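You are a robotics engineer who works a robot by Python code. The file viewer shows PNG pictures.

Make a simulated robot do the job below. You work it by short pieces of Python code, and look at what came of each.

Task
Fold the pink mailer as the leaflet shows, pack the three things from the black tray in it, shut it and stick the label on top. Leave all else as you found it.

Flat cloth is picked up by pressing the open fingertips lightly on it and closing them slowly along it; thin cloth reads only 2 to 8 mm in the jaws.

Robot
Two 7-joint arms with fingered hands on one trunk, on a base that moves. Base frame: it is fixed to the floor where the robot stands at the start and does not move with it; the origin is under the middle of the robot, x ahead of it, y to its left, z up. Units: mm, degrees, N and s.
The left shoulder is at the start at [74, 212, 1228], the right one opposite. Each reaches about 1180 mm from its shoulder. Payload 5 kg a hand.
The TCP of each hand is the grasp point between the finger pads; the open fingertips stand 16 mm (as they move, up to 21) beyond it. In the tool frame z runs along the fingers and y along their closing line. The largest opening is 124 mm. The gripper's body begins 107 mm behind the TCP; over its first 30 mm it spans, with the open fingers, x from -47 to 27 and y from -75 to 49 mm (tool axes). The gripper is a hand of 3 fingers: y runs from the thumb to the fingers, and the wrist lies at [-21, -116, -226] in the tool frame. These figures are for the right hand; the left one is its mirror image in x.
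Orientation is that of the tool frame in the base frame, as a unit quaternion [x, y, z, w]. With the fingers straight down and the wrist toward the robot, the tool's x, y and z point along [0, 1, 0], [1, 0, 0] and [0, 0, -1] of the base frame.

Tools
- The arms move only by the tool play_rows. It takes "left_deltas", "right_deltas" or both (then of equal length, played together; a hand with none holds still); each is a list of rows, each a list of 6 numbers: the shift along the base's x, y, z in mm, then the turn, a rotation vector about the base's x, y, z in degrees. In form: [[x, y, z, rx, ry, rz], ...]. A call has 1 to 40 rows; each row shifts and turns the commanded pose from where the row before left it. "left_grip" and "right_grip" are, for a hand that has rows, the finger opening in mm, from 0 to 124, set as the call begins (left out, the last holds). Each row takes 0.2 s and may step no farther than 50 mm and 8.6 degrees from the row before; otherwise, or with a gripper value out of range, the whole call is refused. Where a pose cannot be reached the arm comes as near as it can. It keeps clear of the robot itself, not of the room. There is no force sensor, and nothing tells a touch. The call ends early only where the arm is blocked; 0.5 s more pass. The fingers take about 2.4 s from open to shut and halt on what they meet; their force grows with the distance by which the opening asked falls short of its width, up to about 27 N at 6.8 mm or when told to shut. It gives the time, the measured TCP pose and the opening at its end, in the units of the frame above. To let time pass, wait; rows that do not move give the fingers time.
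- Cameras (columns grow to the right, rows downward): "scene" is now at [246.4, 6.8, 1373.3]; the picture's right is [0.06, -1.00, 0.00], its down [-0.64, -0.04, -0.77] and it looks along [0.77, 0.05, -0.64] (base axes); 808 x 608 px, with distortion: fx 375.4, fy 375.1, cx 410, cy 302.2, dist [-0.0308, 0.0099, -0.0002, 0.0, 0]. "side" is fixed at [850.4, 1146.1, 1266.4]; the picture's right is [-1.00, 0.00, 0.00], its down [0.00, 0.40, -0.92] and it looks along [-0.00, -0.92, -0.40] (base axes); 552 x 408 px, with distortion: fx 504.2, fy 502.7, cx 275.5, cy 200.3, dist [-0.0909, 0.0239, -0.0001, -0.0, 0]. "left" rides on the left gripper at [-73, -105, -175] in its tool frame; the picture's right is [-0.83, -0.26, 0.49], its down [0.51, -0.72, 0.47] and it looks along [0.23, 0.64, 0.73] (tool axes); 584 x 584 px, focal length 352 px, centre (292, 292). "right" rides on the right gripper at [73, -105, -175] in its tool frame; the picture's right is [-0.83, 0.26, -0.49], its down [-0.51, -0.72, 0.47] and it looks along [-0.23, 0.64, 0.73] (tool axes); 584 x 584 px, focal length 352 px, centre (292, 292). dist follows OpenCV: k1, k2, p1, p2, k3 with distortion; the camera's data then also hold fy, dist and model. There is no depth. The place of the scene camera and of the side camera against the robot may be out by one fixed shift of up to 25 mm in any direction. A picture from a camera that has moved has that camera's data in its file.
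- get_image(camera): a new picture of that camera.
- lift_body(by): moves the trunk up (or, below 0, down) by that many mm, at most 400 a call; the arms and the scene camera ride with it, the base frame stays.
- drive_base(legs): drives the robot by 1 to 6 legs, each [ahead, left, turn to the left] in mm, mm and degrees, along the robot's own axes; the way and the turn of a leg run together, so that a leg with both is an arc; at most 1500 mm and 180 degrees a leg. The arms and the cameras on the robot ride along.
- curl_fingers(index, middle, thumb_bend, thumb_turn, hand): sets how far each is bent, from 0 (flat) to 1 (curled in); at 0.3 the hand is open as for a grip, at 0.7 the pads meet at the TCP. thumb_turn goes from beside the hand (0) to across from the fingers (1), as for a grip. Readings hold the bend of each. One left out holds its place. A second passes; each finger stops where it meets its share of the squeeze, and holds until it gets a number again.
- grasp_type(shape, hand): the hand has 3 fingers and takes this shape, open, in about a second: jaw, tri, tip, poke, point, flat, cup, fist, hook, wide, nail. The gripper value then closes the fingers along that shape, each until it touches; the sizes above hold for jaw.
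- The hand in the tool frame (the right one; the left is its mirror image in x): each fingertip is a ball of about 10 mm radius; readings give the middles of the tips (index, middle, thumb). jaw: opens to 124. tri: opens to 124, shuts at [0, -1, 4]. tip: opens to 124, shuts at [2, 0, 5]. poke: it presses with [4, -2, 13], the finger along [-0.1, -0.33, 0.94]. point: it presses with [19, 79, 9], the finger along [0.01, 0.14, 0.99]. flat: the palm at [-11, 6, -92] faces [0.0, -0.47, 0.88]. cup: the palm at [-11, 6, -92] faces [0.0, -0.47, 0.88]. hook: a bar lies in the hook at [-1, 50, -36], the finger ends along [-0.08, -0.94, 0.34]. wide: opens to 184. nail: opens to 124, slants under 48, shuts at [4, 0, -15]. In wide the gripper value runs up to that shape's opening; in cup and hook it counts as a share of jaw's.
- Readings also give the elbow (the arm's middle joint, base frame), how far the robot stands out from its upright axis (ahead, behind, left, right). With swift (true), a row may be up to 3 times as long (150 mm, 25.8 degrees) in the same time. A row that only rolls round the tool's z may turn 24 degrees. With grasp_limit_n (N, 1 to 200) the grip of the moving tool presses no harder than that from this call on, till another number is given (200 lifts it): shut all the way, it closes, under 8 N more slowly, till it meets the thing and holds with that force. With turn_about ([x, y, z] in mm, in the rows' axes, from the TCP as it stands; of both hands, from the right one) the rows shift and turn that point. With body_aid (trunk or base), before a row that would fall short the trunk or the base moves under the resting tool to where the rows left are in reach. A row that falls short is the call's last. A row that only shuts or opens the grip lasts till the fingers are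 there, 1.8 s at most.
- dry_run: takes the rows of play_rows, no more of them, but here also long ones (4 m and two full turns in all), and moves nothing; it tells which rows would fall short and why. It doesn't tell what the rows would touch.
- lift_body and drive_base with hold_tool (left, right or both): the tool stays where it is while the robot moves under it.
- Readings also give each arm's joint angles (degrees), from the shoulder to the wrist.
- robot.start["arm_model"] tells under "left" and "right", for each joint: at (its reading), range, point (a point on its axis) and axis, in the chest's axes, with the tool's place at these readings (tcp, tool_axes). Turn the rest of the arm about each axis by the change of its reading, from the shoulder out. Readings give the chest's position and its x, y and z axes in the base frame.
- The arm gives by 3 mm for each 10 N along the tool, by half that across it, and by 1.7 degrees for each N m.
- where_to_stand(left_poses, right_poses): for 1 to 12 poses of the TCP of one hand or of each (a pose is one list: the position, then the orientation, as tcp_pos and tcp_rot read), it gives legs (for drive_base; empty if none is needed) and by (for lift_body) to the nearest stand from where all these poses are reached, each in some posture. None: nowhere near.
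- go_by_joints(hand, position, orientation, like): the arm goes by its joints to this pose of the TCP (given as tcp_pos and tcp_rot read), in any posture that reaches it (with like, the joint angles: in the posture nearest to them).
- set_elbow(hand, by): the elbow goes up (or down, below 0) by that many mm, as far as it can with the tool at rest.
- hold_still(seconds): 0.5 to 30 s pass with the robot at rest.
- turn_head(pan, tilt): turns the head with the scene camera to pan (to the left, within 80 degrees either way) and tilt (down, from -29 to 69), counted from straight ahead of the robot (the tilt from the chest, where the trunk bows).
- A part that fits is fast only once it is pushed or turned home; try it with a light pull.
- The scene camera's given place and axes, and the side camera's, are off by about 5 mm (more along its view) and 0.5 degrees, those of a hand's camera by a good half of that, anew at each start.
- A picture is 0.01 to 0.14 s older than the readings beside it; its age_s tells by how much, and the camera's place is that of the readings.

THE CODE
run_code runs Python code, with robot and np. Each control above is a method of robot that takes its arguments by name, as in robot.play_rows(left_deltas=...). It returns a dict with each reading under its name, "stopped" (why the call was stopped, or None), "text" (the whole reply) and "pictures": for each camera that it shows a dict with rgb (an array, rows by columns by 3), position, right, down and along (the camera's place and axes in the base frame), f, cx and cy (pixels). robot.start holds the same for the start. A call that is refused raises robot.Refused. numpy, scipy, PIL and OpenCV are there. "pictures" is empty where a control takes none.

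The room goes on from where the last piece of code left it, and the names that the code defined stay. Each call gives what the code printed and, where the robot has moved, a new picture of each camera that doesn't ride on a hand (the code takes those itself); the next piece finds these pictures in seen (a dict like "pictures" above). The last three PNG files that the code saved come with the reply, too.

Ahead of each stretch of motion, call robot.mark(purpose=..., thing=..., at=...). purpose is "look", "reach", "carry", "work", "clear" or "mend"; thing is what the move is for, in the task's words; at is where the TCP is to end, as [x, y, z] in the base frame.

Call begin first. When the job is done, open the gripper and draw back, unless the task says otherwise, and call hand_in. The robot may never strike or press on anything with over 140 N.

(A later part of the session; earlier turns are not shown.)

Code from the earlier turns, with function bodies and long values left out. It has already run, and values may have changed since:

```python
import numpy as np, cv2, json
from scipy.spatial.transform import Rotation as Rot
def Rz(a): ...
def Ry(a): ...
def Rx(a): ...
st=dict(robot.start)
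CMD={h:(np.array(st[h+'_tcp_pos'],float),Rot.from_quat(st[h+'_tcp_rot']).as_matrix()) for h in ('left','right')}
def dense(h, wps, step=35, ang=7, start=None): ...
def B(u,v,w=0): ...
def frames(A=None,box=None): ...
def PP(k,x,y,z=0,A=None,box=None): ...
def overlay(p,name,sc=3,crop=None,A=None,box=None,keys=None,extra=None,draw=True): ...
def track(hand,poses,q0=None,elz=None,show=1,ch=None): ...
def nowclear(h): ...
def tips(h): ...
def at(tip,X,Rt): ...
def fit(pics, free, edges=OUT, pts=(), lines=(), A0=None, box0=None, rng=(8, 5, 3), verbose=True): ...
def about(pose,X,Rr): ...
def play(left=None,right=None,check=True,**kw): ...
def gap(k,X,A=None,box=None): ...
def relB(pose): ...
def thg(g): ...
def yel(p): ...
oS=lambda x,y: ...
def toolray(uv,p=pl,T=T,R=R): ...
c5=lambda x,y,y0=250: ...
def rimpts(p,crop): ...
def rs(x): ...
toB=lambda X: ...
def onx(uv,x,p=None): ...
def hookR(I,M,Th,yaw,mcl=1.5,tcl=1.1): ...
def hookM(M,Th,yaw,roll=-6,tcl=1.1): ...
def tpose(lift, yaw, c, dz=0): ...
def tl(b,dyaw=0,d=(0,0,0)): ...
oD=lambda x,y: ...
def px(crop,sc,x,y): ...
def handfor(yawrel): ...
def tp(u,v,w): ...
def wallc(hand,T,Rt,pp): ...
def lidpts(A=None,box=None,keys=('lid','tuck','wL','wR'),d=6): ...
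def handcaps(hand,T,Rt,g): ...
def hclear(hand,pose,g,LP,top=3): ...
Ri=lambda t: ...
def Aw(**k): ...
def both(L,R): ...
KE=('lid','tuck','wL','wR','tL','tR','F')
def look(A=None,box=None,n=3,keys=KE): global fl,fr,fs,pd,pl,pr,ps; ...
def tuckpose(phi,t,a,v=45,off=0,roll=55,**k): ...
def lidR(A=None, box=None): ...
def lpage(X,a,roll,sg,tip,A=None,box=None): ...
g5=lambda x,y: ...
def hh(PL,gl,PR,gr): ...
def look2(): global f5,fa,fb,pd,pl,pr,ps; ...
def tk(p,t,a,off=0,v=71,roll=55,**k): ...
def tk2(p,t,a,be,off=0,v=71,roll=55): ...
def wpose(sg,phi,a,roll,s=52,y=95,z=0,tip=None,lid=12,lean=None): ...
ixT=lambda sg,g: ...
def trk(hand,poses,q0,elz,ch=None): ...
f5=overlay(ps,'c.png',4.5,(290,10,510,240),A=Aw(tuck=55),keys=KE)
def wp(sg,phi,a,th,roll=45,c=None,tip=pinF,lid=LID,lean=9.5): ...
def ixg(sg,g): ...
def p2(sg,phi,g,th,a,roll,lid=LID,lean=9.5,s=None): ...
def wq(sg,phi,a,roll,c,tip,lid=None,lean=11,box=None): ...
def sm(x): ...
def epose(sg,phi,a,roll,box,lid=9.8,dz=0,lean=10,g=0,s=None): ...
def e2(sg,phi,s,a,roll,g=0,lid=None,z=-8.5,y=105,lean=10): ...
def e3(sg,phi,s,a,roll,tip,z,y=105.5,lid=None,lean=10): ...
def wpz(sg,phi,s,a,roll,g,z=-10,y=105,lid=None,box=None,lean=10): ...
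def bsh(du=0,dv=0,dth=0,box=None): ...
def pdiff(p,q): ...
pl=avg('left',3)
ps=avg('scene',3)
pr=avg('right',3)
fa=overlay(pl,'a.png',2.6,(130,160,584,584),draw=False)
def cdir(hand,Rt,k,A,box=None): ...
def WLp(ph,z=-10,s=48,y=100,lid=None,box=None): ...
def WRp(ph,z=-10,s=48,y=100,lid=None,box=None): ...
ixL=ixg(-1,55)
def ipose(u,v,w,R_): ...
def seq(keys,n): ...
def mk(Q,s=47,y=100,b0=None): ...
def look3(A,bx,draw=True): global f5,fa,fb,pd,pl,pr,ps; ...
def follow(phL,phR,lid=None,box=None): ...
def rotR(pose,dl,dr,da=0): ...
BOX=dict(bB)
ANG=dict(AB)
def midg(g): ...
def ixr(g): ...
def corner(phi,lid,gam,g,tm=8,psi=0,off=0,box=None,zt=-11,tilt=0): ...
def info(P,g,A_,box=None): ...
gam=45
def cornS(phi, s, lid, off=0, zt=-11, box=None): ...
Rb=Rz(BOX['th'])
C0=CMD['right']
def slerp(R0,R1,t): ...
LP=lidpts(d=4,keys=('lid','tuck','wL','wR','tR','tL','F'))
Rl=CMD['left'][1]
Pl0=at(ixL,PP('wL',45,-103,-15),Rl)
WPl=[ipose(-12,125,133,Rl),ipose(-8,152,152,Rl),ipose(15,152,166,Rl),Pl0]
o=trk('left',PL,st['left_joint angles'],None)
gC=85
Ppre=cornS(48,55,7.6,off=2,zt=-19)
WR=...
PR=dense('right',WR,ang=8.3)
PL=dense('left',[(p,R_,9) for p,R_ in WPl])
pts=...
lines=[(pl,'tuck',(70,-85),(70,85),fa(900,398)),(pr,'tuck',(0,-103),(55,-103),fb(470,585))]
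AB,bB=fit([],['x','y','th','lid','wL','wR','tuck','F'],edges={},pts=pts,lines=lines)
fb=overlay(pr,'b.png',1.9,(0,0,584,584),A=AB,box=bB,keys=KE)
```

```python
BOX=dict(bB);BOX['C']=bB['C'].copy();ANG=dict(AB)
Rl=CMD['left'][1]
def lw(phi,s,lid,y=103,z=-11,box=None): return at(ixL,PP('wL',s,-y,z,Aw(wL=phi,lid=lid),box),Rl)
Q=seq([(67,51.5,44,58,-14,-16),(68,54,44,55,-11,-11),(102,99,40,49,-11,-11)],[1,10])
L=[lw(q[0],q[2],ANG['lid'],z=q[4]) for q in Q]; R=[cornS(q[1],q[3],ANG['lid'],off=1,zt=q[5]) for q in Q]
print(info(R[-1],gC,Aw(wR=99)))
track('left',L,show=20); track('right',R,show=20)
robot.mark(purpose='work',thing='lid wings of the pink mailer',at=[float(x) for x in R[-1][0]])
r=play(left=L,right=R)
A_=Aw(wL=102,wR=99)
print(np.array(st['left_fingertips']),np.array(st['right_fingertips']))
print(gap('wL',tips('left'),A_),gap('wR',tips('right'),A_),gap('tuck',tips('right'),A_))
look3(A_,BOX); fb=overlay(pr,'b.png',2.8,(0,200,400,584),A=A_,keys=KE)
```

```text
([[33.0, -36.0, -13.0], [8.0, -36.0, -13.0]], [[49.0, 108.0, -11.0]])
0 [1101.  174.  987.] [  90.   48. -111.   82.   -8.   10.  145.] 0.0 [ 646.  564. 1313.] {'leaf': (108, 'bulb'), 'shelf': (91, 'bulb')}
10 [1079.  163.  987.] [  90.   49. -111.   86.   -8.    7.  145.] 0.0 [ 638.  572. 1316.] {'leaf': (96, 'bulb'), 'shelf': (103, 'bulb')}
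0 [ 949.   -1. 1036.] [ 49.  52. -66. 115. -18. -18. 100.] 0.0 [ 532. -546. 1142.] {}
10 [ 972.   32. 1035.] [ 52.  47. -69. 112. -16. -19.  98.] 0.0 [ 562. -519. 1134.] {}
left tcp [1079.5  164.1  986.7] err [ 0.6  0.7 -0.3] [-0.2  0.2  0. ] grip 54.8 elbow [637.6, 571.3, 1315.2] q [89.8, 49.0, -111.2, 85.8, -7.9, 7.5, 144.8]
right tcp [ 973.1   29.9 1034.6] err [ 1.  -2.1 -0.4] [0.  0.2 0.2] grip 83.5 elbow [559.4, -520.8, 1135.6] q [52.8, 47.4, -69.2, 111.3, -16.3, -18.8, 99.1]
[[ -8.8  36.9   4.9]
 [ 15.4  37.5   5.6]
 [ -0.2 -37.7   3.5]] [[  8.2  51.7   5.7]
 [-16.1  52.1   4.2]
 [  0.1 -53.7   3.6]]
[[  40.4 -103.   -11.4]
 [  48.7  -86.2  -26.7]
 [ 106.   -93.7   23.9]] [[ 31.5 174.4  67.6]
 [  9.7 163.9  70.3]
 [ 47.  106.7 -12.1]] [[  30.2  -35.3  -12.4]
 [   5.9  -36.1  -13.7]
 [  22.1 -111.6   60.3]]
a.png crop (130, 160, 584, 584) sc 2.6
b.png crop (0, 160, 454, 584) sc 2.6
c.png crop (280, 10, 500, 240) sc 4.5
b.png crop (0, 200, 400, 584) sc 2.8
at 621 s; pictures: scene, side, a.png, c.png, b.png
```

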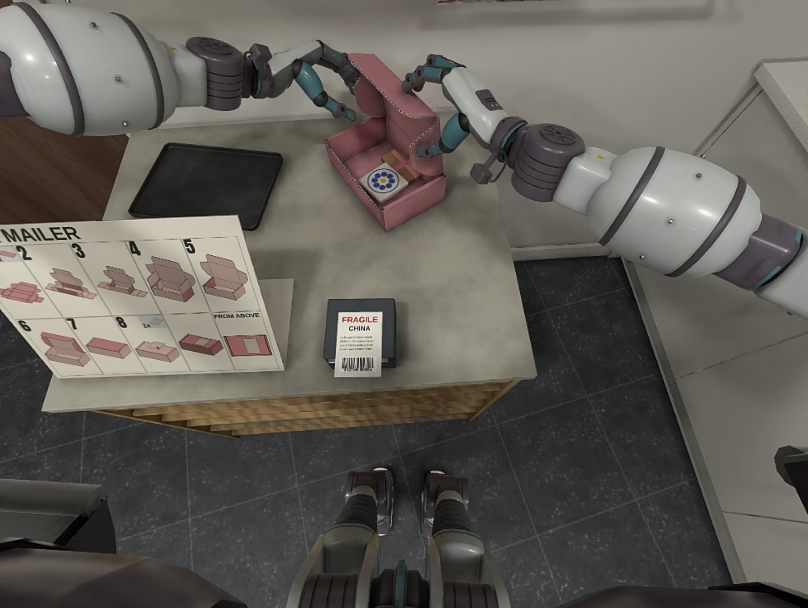

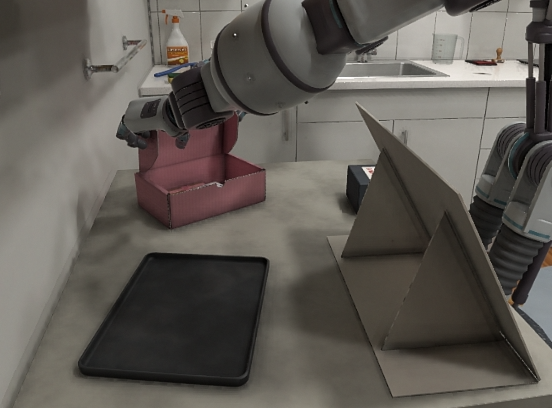

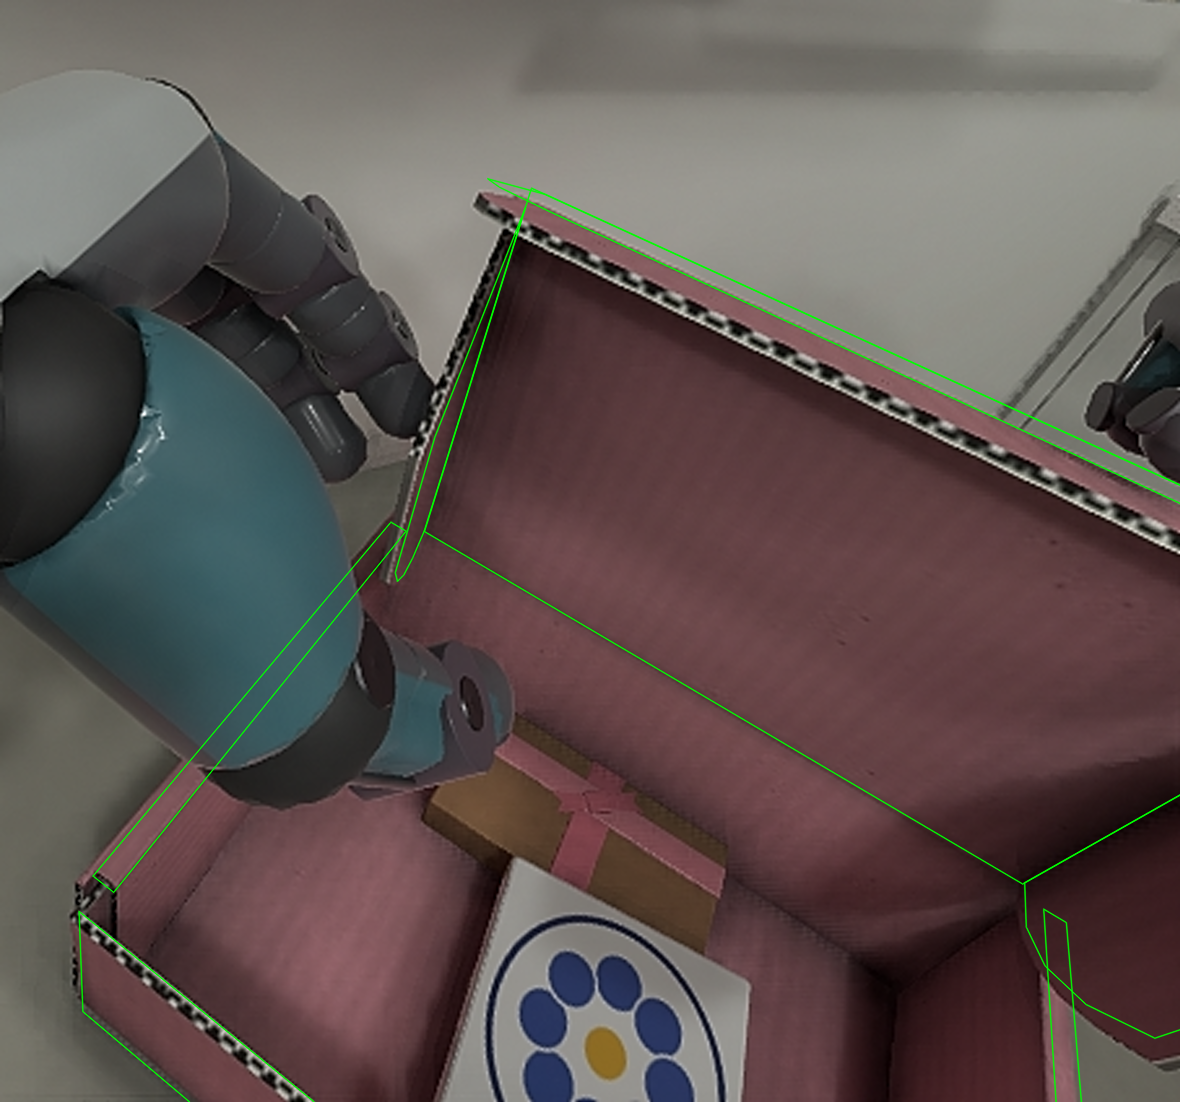

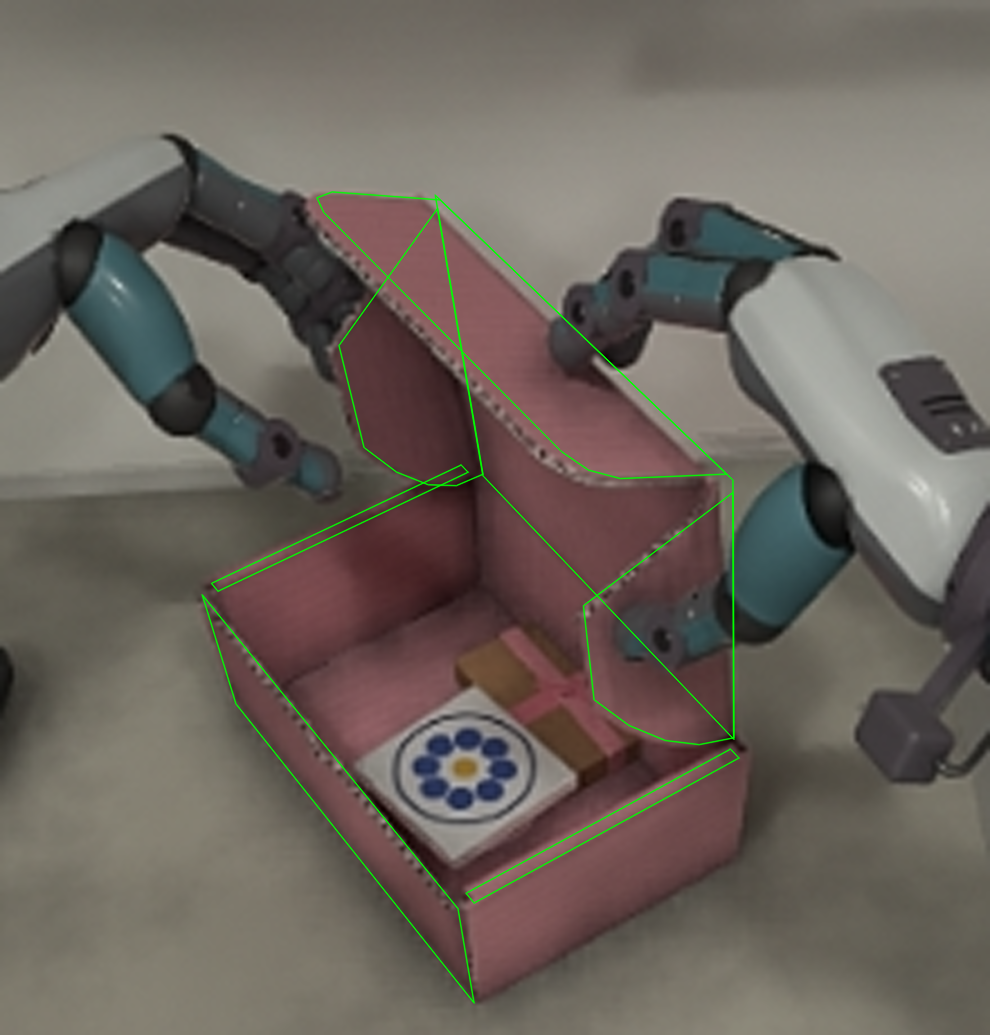

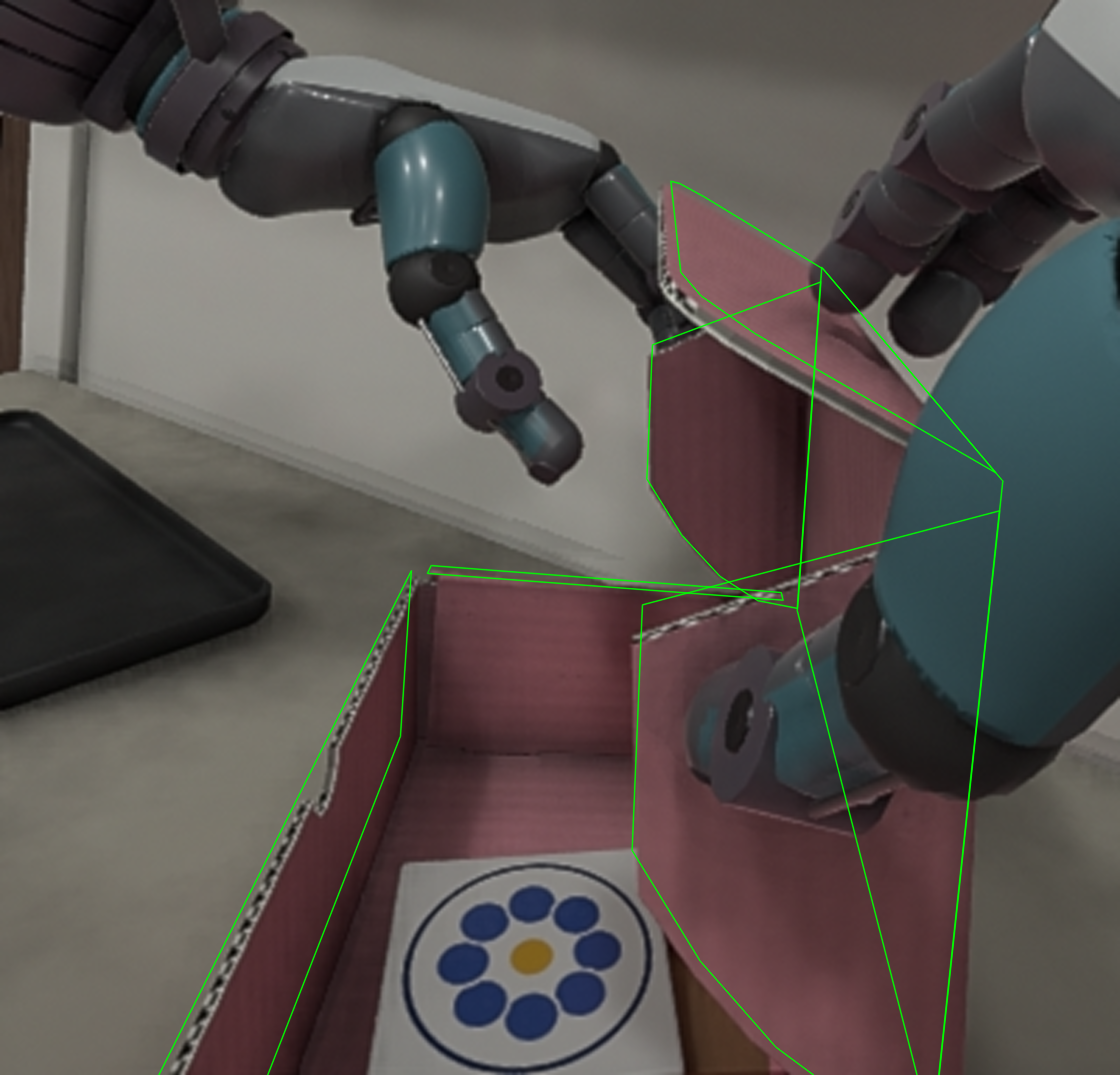

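```python
pts=[(pl,'floor',(76,-108),fa(895,990)),(pl,'wL',(67,-119),fa(416,452)),(pl,'wL',(67,-65),fa(390,582)),(pl,'F',(75,-116),fa(82,917)),
 (pr,'wR',(67,119),fb(634,640)),(pr,'wR',(67,65),fb(640,885)),(pr,'floor',(-76,108),fb(415,742)),(pr,'F',(75,-116),fb(414,578)),(pr,'wL',(67,-119),fb(650,352)),(pr,'wL',(67,-65),fb(649,487)),
 (ps,'lid',(149,107),f5(424,199)),(ps,'lid',(149,-107),f5(716,481)),(ps,'floor',(-77,-118),f5(478,1003)),(ps,'wR',(67,119),f5(588,612))]
lines=[(pl,'tuck',(70,-85),(70,85),fa(900,410)),(pr,'tuck',(0,-103),(55,-103),fb(800,377)),(pr,'lid',(149,-107),(149,107),fb(900,368))]
AB,bB=fit([],['x','y','th','lid','wL','wR','tuck'],edges={},pts=pts,lines=lines,A0=A_)
print(gap('wL',tips('left'),AB,bB),gap('wR',tips('right'),AB,bB),gap('tuck',tips('right'),AB,bB))
```

```text
pose [1012.8  102.9  821.6] -51.52 {'lid': 9.2, 'wL': 101.6, 'wR': 93.9, 'tuck': 61.8} rms 0.74 []
[-0.9 -6.7  3.1 -0.  -0.2 -0.8  1.3 -3.1  0.1 -1.5 -2.   0.2 -5.4  3.  -0.3 -2.6 -2.4 -0.4 -2.1 -0.9  0.3  0.   2.6  0.1  1.4 -0.1  0.3  2.1 -0.2  0.5  1.1]
[[  37.8 -104.7  -10.3]
 [  46.6  -88.3  -25.8]
 [ 103.9  -97.6   24.5]] [[ 21.7 175.4  69.9]
 [  0.2 164.1  70.3]
 [ 47.9 109.   -8.1]] [[  27.4  -35.8  -15.3]
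 [   3.1  -36.9  -15.5]
 [  23.6 -111.8   58.1]]
at 621 s; pictures: none, as the robot has not moved
```

```python
BOX=dict(bB);BOX['C']=bB['C'].copy();ANG=dict(AB)
Ft=frames()['tuck']; Rb=Rz(BOX['th']); Hg=B(77+1.8,0,74.5)
CR1=(CMD['right'][0]+Ft[:3,:3]@np.array([4,3,4.5]),CMD['right'][1]); CL1=CMD['left']
def arc(P,d,down=0,rot=True,du=0):
    Q_=about(P,Hg,Rb@Ry(-d)@Rb.T); return (Q_[0]+np.array([0,0,-down])+Rb@np.array([du,0,0]),Q_[1] if rot else P[1])
XL1=CL1[0]+CL1[1]@ixL
def larc(d,du=0): return at(ixL,arc((XL1,np.eye(3)),d,du=du)[0],Rl)
D=np.linspace(0,17,7)
R=[arc(CR1,d,down=min(d,8)/8*3) for d in D]; L=[larc(d) for d in D]
print(gap('tuck',np.array([midg(gC)@R[-1][1].T+R[-1][0]]),Aw(lid=9.2+17)))
track('left',L,show=20); track('right',R,show=20)
robot.mark(purpose='work',thing='lid of the pink mailer',at=[float(x) for x in R[-1][0]])
r=play(left=L,right=R)
A_=Aw(lid=9.2+17)
print(np.array(st['left_fingertips']),np.array(st['right_fingertips']))
print(gap('wL',tips('left'),A_),gap('wR',tips('right'),A_),gap('tuck',tips('right'),A_))
look3(A_,BOX); fb=overlay(pr,'b.png',2.8,(0,200,400,584),A=A_,keys=KE)
```

```text
[[  9.4 -33.3  -6.9]]
0 [1079.  163.  987.] [  90.   49. -111.   86.   -8.    7.  145.] 0.0 [ 637.  570. 1316.] {'leaf': (96, 'bulb'), 'shelf': (103, 'bulb')}
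6 [1062.  184.  967.] [  86.   51. -109.   86.   -8.    8.  141.] 0.0 [ 618.  584. 1300.] {'leaf': (73, 'bulb')}
0 [ 971.   38. 1032.] [ 53.  46. -69. 111. -17. -20.  99.] 0.0 [ 565. -516. 1133.] {}
6 [ 948.   67. 1008.] [ 54.  44. -76. 114. -25. -29.  89.] 0.0 [ 579. -499. 1126.] {}
left tcp [1061.4  183.6  967.8] err [-1.  -0.5  0.5] [-0.1  0.1  0.1] grip 54.1 elbow [619.6, 587.4, 1302.6] q [86.5, 51.6, -108.6, 86.7, -8.2, 8.2, 142.2]
right tcp [ 946.9   66.7 1008.4] err [-1.  -0.6  0.9] [ 0.4 -0.1 -0.2] grip 87.1 elbow [576.8, -500.8, 1124.6] q [53.4, 44.1, -74.8, 114.5, -25.2, -28.9, 88.7]
[[ -8.8  36.9   4.9]
 [ 15.4  37.5   5.6]
 [ -0.2 -37.7   3.5]] [[  8.2  51.7   5.7]
 [-16.   54.5   4.8]
 [  0.7 -49.8   3.7]]
[[  37.9 -105.5   -8.3]
 [  50.9  -93.3  -24.6]
 [ 103.7 -115.5   26.7]] [[ 30.3 172.5  71.4]
 [  8.3 162.3  73.8]
 [ 56.5 108.2  -3.1]] [[  33.5  -33.7   -8.7]
 [   9.2  -32.8  -10.1]
 [  30.5 -106.2   62.7]]
a.png crop (130, 160, 584, 584) sc 2.6
b.png crop (0, 160, 454, 584) sc 2.6
c.png crop (280, 10, 500, 240) sc 4.5
b.png crop (0, 200, 400, 584) sc 2.8
at 623 s; pictures: scene, side, a.png, c.png, b.png
```

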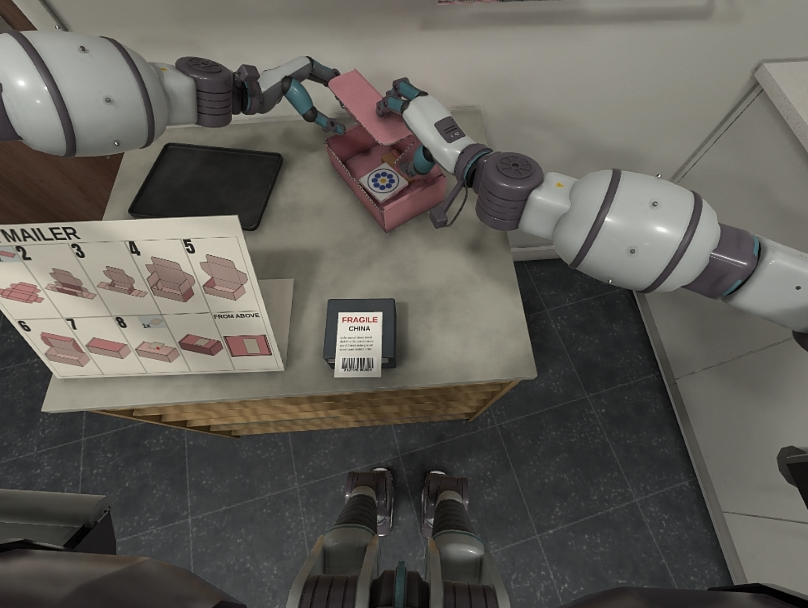

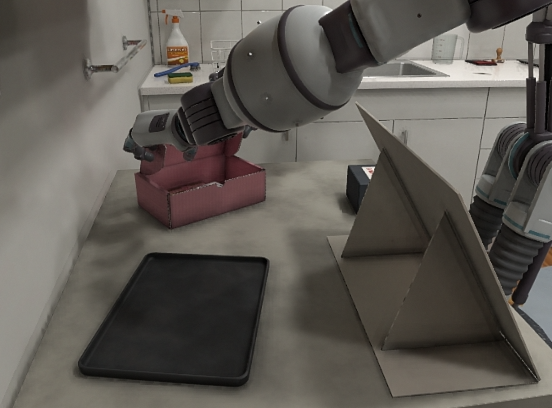

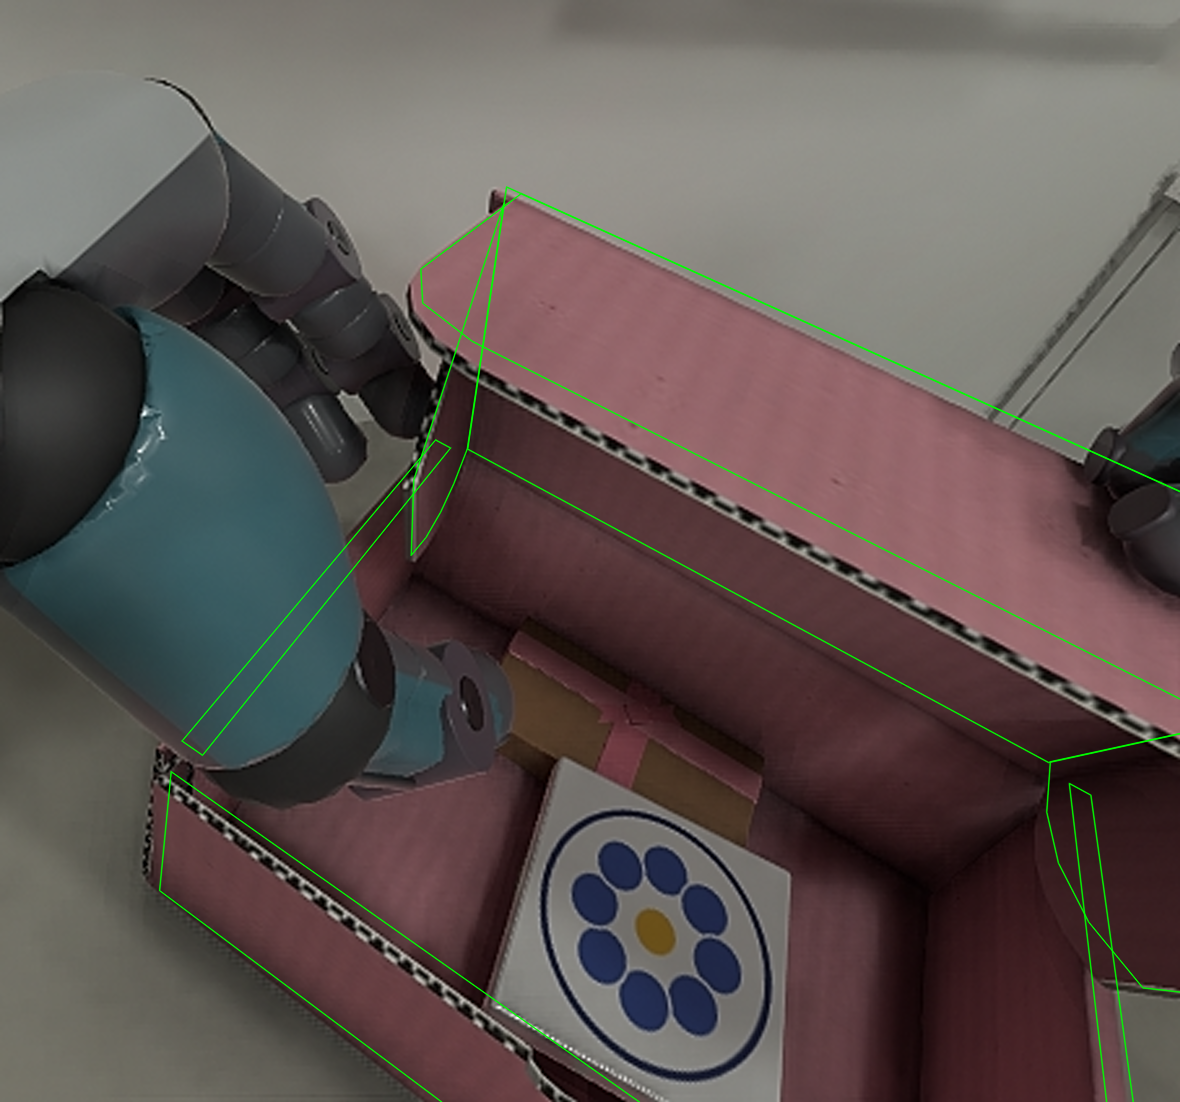

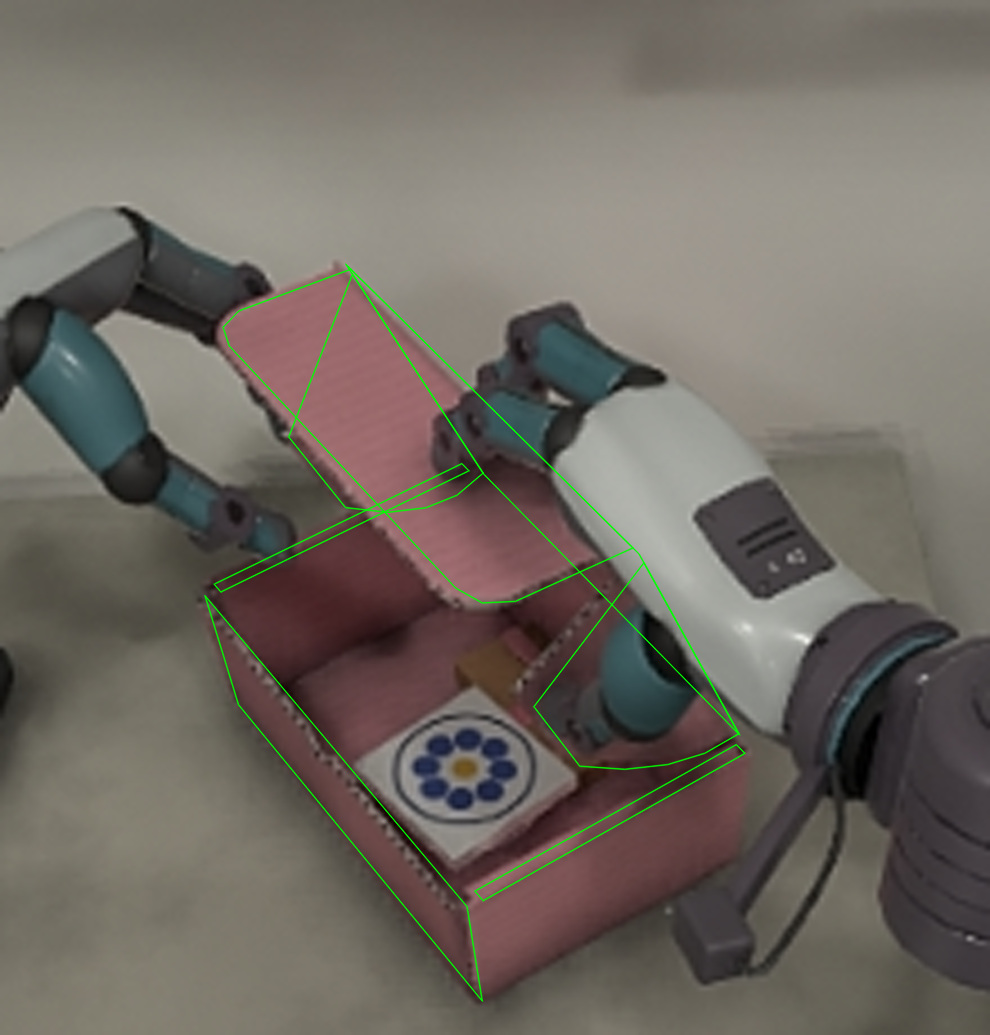

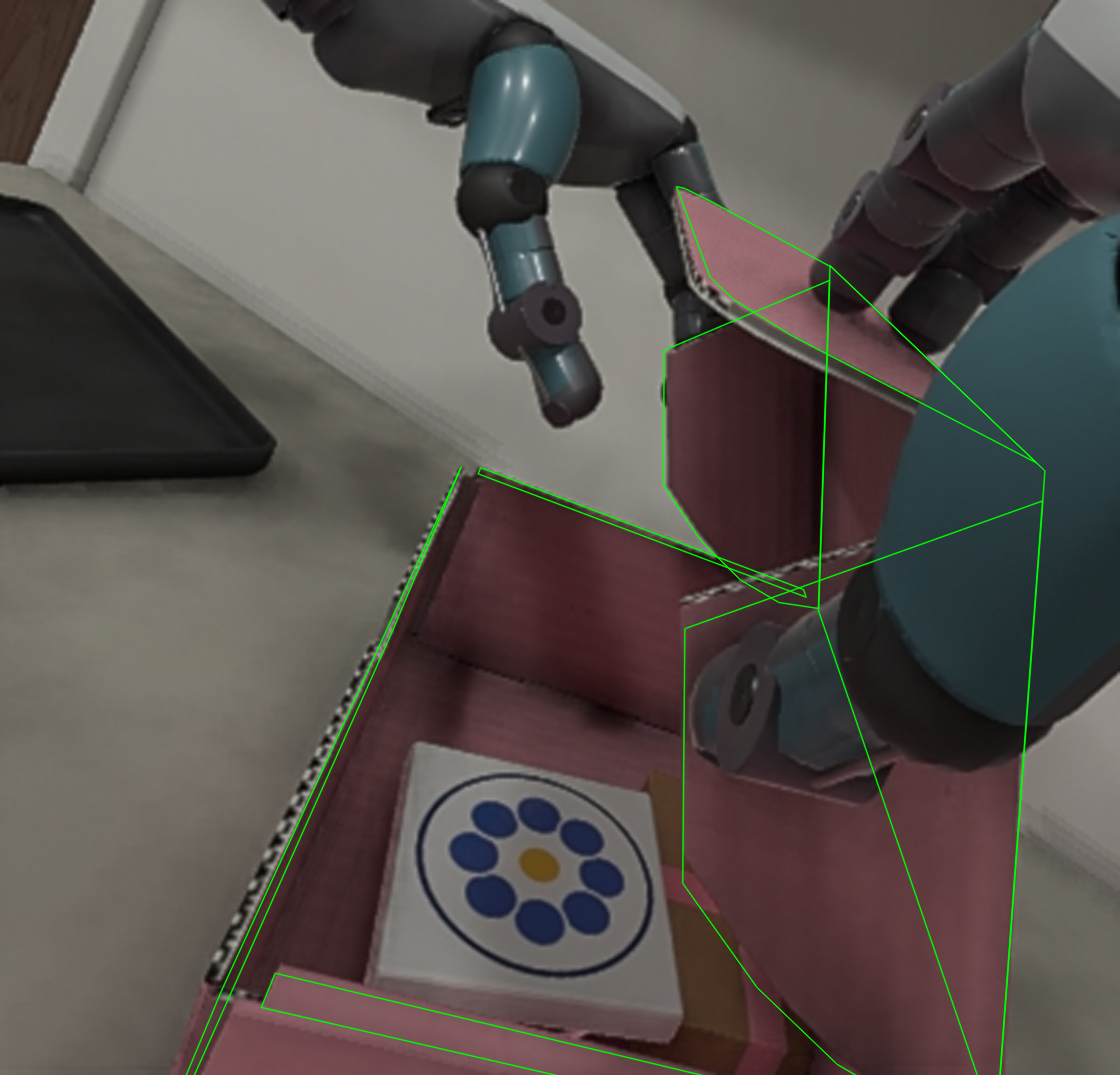

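```python
D=np.linspace(17,34,7)[1:]
R=[arc(CR1,d,down=3) for d in D]; L=[larc(d) for d in D]
track('left',L,show=20); track('right',R,show=20)
LP=lidpts(Aw(lid=44),d=4,keys=('tuck','tR','tL','F')); print(hclear('left',L[-1],55,LP),hclear('right',R[-1],gC,LP,5))
r=play(left=L,right=R)
A_=Aw(lid=9.2+34.5)
print(np.array(st['left_fingertips']),np.array(st['right_fingertips']))
print(gap('wL',tips('left'),A_),gap('wR',tips('right'),A_),gap('tuck',tips('right'),A_)); print(nowclear('left'),nowclear('right'))
look3(A_,BOX); fb=overlay(pr,'b.png',2.8,(0,200,400,584),A=A_,keys=KE)
```

```text
0 [1060.  187.  963.] [  86.   52. -108.   86.   -8.    8.  141.] 0.0 [ 615.  585. 1296.] {'leaf': (68, 'bulb')}
5 [1050.  199.  941.] [  82.   53. -105.   86.   -7.    9.  138.] 0.0 [ 604.  591. 1278.] {'leaf': (48, 'bulb')}
0 [ 944.   72. 1003.] [ 54.  43. -76. 114. -26. -30.  86.] 0.0 [ 580. -495. 1123.] {}
5 [930.  90. 976.] [ 55.  40. -82. 115. -32. -37.  77.] 0.0 [ 592. -475. 1114.] {'disp': (98, 'cam')}
[(15.1, 'th1', 'tuck'), (18.4, 'th2', 'tuck'), (22.4, 'mid3', 'tL')] [(-2.7, 'mid3', 'tuck'), (-1.3, 'ix3', 'tuck'), (16.1, 'mid2', 'tuck'), (17.5, 'ix2', 'tuck'), (27.2, 'th3', 'tR')]
left tcp [1050.   200.   941.1] err [-0.3  0.6  0.3] [-0.2  0.2  0. ] grip 54.1 elbow [604.2, 592.2, 1280.0] q [81.5, 52.8, -104.8, 85.9, -8.3, 9.4, 139.0]
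right tcp [930.4  89.5 978.6] err [ 0.8 -0.9  2.8] [ 0.1 -0.4 -0. ] grip 84.9 elbow [590.6, -476.0, 1116.1] q [54.6, 40.6, -81.7, 114.9, -32.7, -37.3, 77.4]
[[ -8.8  36.9   4.9]
 [ 15.4  37.5   5.6]
 [ -0.2 -37.7   3.5]] [[  7.4  50.3   5. ]
 [-16.3  53.    4.5]
 [ -0.6 -51.2   3.3]]
[[  36.9 -106.    -9.3]
 [  52.8  -99.1  -26.3]
 [  97.  -132.8   26.7]] [[ 26.9 172.9  71.4]
 [  5.6 162.6  74. ]
 [ 52.8 108.1  -2.8]] [[  30.7  -34.   -10.6]
 [   6.9  -32.8  -11.7]
 [  27.2 -106.2   61.1]]
{'leaf': (48, 'bulb')} {'disp': (99, 'cam')}
a.png crop (130, 160, 584, 584) sc 2.6
b.png crop (0, 160, 454, 584) sc 2.6
c.png crop (280, 10, 500, 240) sc 4.5
b.png crop (0, 200, 400, 584) sc 2.8
at 625 s; pictures: scene, side, a.png, c.png, b.png
```

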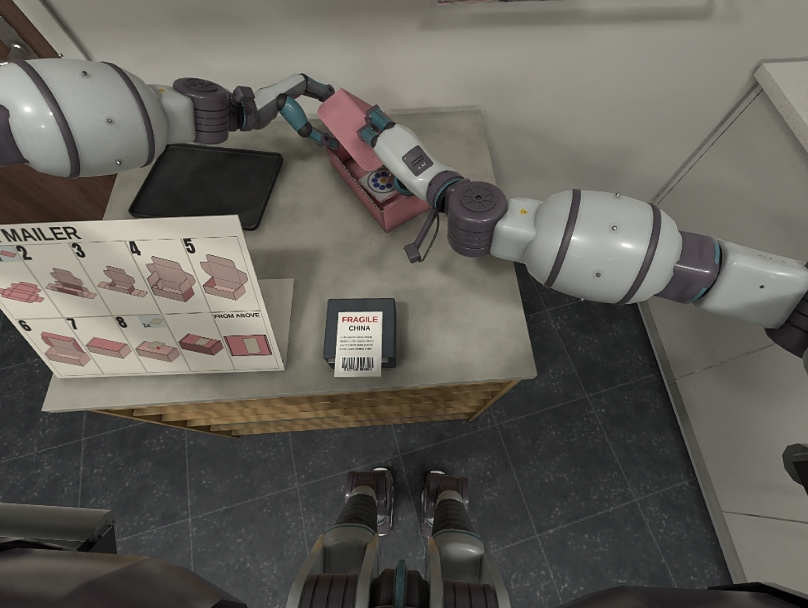

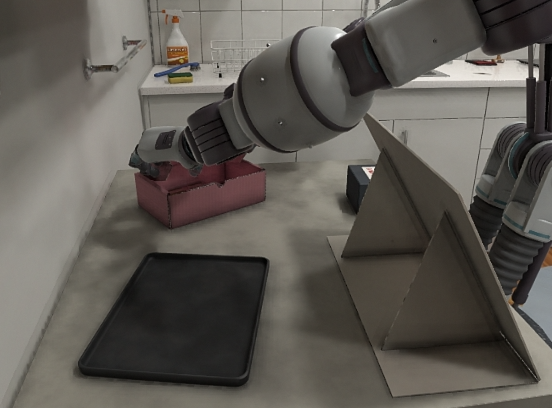

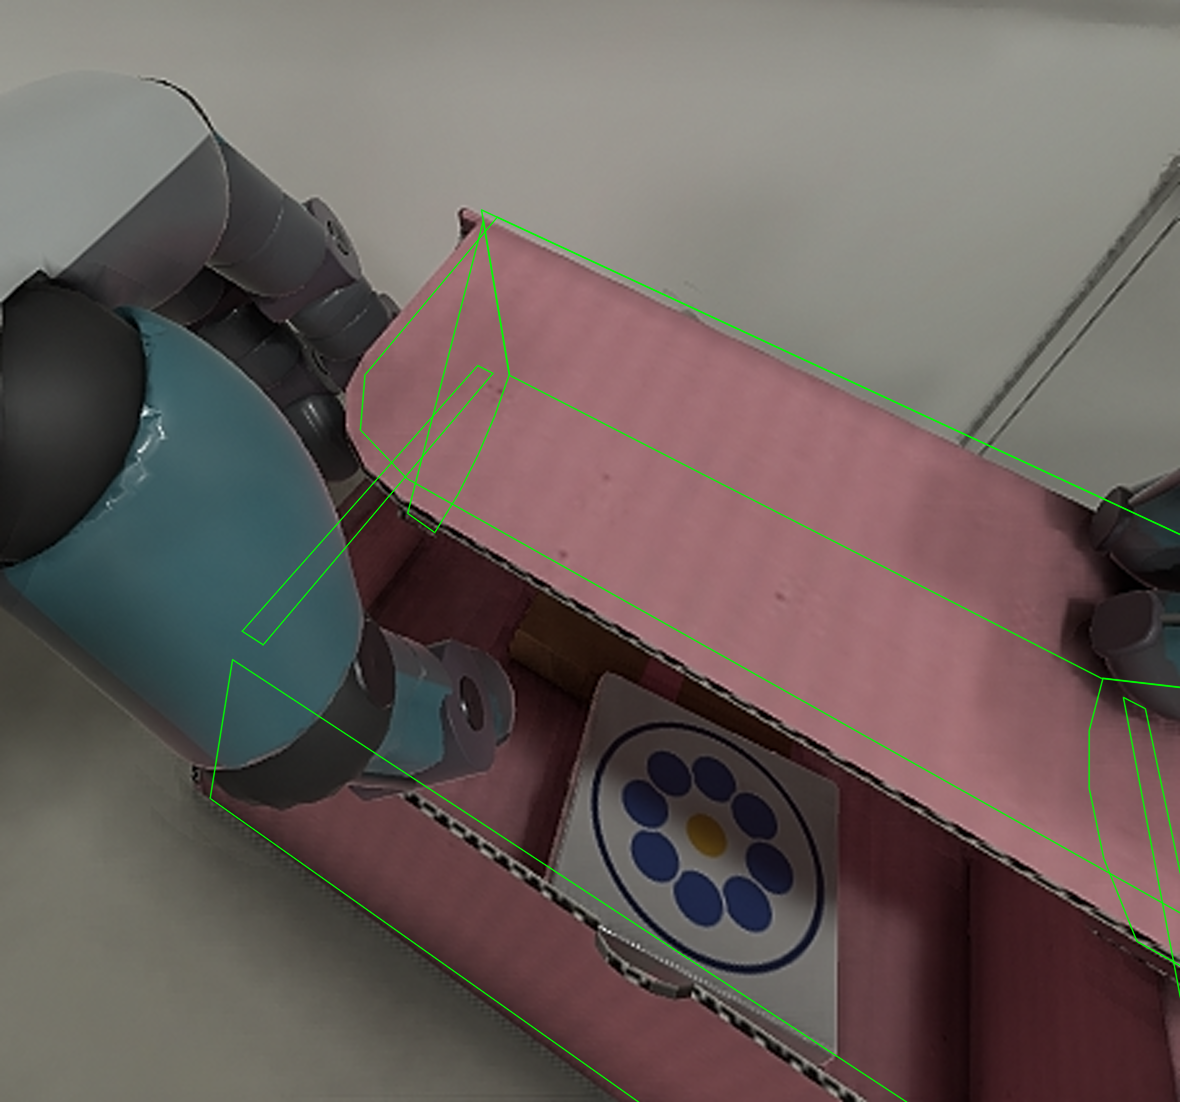

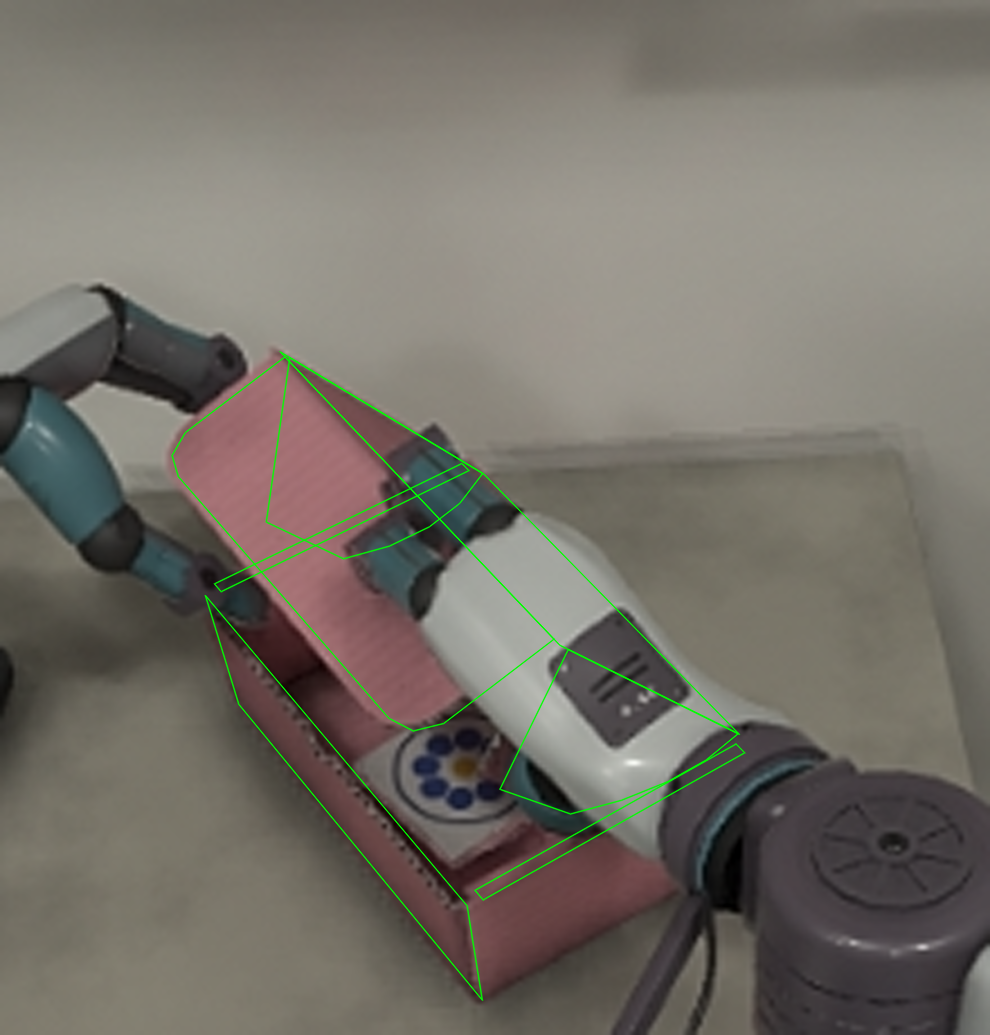

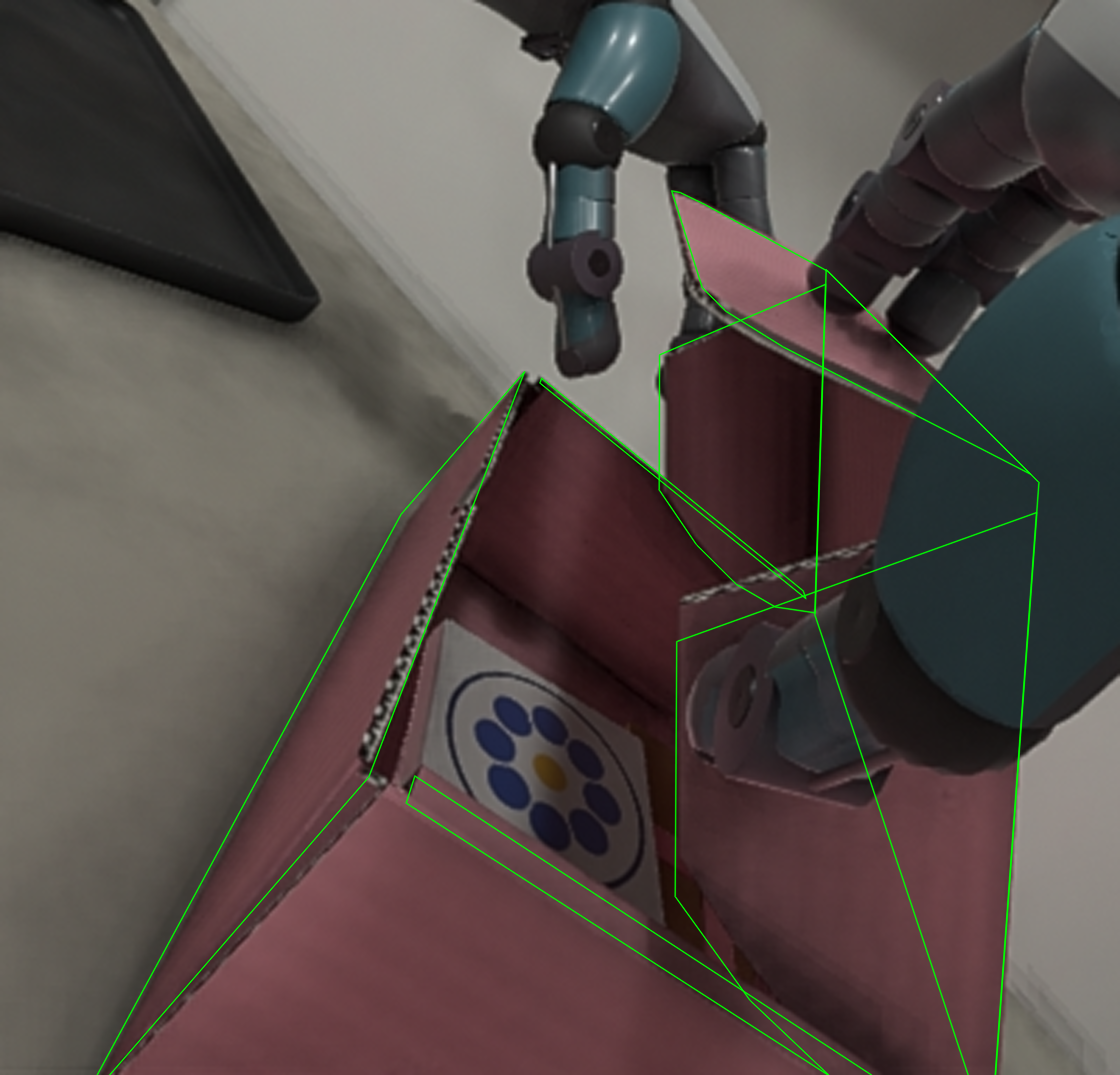

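```python
BOX={'C':np.array([1011.5,104.6,821.6]),'th':-52.1}; ANG=Aw(lid=44,wL=90,wR=90,tuck=62); Rb=Rz(BOX['th']); Hg=B(78.8,0,74.5)
XM=CMD['right'][0]+CMD['right'][1]@midg(gC); RR0=CMD['right'][1]
print(toB(XM),gap('tuck',[XM]),toB(CMD['left'][0]))
def rpose(d,dg,back=0):
    X=Hg+Rb@Ry(-d)@Rb.T@(XM-Hg)
    tdir=frames(Aw(lid=44+d))['tuck'][:3,0]
    X=X-tdir*np.radians(d+back)*10+Rb@np.array([0,np.radians(dg)*10,0])
    return at(midg(gC),X,Rb@Ry(back)@Rb.T@RR0@Rx(dg))
print(relB(rpose(0,0)),(Rb.T@rpose(0,20)[1]).round(2))
```

```text
[-29.7 -33.7 189.9] [[  5.9 -33.7  -7.5]] [-51.   88.8 119.2]
(array([-39.1, -73.4, 154.2]), array([100.9, -44.4, -15.5])) [[-1.  -0.1  0.2]
 [ 0.   0.9  0.4]
 [-0.2  0.4 -0.9]]
at 625 s; pictures: none, as the robot has not moved
```

```python
SR=[(0,4),(0,8),(0,12),(1,15),(4,18),(7,21),(10,23),(13,24),(16,25),(18,25),(20,25)]
R=[rpose(d,dg) for d,dg in SR]
gL=110
L=dense('left',[(B(-54,160,126),Rl,20),(B(-66,176,168),Rl,8)])
L,R=both(L,R)
oL=trk('left',L,st['left_joint angles'],None); oR=trk('right',R,st['right_joint angles'],None)
for i,(l_,r_) in enumerate(zip(L,R)):
    d=SR[min(i,len(SR)-1)][0]; LP=lidpts(Aw(lid=44+d),d=4,keys=('tuck','lid','wL','wR','tR','tL','F'))
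    g=min(55+11*(i+1),gL)
    print(i,toB(l_[0]+l_[1]@thg(g)).round(0),hclear('left',l_,g,LP,1),oL[i][3],'|',toB(r_[0]+r_[1]@thg(gC)).round(0),[x for x in hclear('right',r_,gC,LP,10) if x[1] not in('ix3','mid3')][:1],oR[i][0].round(0),oR[i][3],hh(l_,g,r_,gC)[0])
```

```text
0 [-79.  74. 112.] [(11.8, 'ix3', 'wL')] {'leaf': (56, 'bulb')} | [ -32. -112.  120.] [(-6.8, 'th3', 'wR')] [ 55.  40. -80. 116. -22. -39.  69.] {'disp': (112, 'cam')} 111
1 [-84.  88. 114.] [(22.9, 'th1', 'tuck')] {'leaf': (64, 'bulb')} | [ -34. -116.  126.] [(-3.1, 'th3', 'wR')] [ 55.  39. -78. 117. -13. -42.  61.] {} 123
2 [-88. 102. 115.] [(25.7, 'th3', 'wL')] {'leaf': (72, 'bulb')} | [ -35. -119.  132.] [(0.5, 'th3', 'wR')] [ 55.  38. -76. 118.  -5. -45.  54.] {} 134
3 [-93. 116. 116.] [(30.3, 'th3', 'wL')] {'leaf': (81, 'bulb')} | [ -38. -122.  134.] [(2.7, 'th3', 'wR')] [ 55.  37. -75. 118.  -0. -48.  50.] {} 145
4 [-99. 115. 122.] [(24.8, 'th3', 'tuck')] {'leaf': (83, 'bulb'), 'shelf': (118, 'bulb')} | [ -44. -124.  133.] [(4.8, 'th3', 'wR')] [ 56.  36. -74. 118.   3. -52.  48.] {} 139
5 [-101.  118.  129.] [(15.3, 'th3', 'tuck')] {'leaf': (85, 'bulb'), 'shelf': (114, 'bulb')} | [ -50. -126.  132.] [(7.4, 'th3', 'wR')] [ 56.  35. -74. 118.   7. -55.  46.] {} 137
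6 [-103.  120.  136.] [(10.2, 'th3', 'tuck')] {'leaf': (88, 'bulb'), 'shelf': (110, 'bulb')} | [ -55. -126.  129.] [(9.8, 'th3', 'wR')] [ 56.  34. -74. 117.   8. -57.  45.] {} 135
7 [-105.  123.  143.] [(13.5, 'th3', 'tuck')] {'leaf': (90, 'bulb'), 'shelf': (106, 'bulb')} | [ -60. -127.  124.] [(11.5, 'th3', 'wR')] [ 57.  33. -75. 117.   9. -58.  45.] {} 135
8 [-107.  126.  150.] [(24.3, 'th3', 'tuck')] {'leaf': (93, 'bulb'), 'shelf': (101, 'bulb')} | [ -64. -128.  120.] [(13.0, 'th3', 'wR')] [ 57.  33. -76. 117.   9. -59.  45.] {} 137
9 [-109.  128.  157.] [(34.9, 'th3', 'tuck')] {'leaf': (95, 'bulb'), 'shelf': (97, 'bulb')} | [ -67. -128.  115.] [(13.7, 'th3', 'wR')] [ 57.  33. -76. 116.   8. -59.  46.] {} 138
10 [-109.  128.  157.] [(38.3, 'th3', 'tuck')] {'leaf': (95, 'bulb'), 'shelf': (97, 'bulb')} | [ -69. -128.  110.] [(14.3, 'th3', 'wR')] [ 57.  32. -77. 116.   8. -58.  47.] {} 138
at 625 s; pictures: none, as the robot has not moved
```

```python
L=dense('left',[(B(-54,170,126),Rl,21),(B(-66,178,172),Rl,7)])
L,R=both(L,R)
robot.mark(purpose='work',thing='lid of the pink mailer',at=[float(x) for x in R[-1][0]])
r=play(left=L,right=R,lg=gL)
A_=Aw(lid=64)
print(np.array(st['left_fingertips']),np.array(st['right_fingertips']))
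print(gap('tuck',tips('right'),A_)); print(nowclear('left'),nowclear('right'))
look3(A_,BOX); fb=overlay(pr,'b.png',2.8,(0,200,400,584),A=A_,keys=KE)
```

```text
left tcp [1109.5  265.8  993.2] err [-1.9 -0.2 -0.4] [-0.2  0.2  0. ] grip 112.1 elbow [616.9, 587.7, 1310.6] q [87.6, 51.7, -106.9, 75.0, -10.8, 20.7, 145.0]
right tcp [903.3 112.3 953.2] err [-0.7 -1.1 -0.1] [-0.1 -0.5  0. ] grip 86.6 elbow [674.1, -424.9, 1182.0] q [70.3, 33.6, -92.5, 116.4, 6.0, -56.9, 60.9]
[[ -7.7  64.9   4.8]
 [ 15.7  64.3   4.9]
 [  0.2 -66.4   4. ]] [[  8.5  51.7   4.3]
 [-15.7  52.7   5.7]
 [  0.  -52.8   3.8]]
[[  24.2  -30.8  -17.9]
 [   2.3  -29.4   -7.5]
 [  31.  -128.7   19. ]]
{'leaf': (109, 'bulb'), 'shelf': (85, 'bulb')} {}
a.png crop (130, 160, 584, 584) sc 2.6
b.png crop (0, 160, 454, 584) sc 2.6
c.png crop (280, 10, 500, 240) sc 4.5
b.png crop (0, 200, 400, 584) sc 2.8
at 627 s; pictures: scene, side, a.png, c.png, b.png
```

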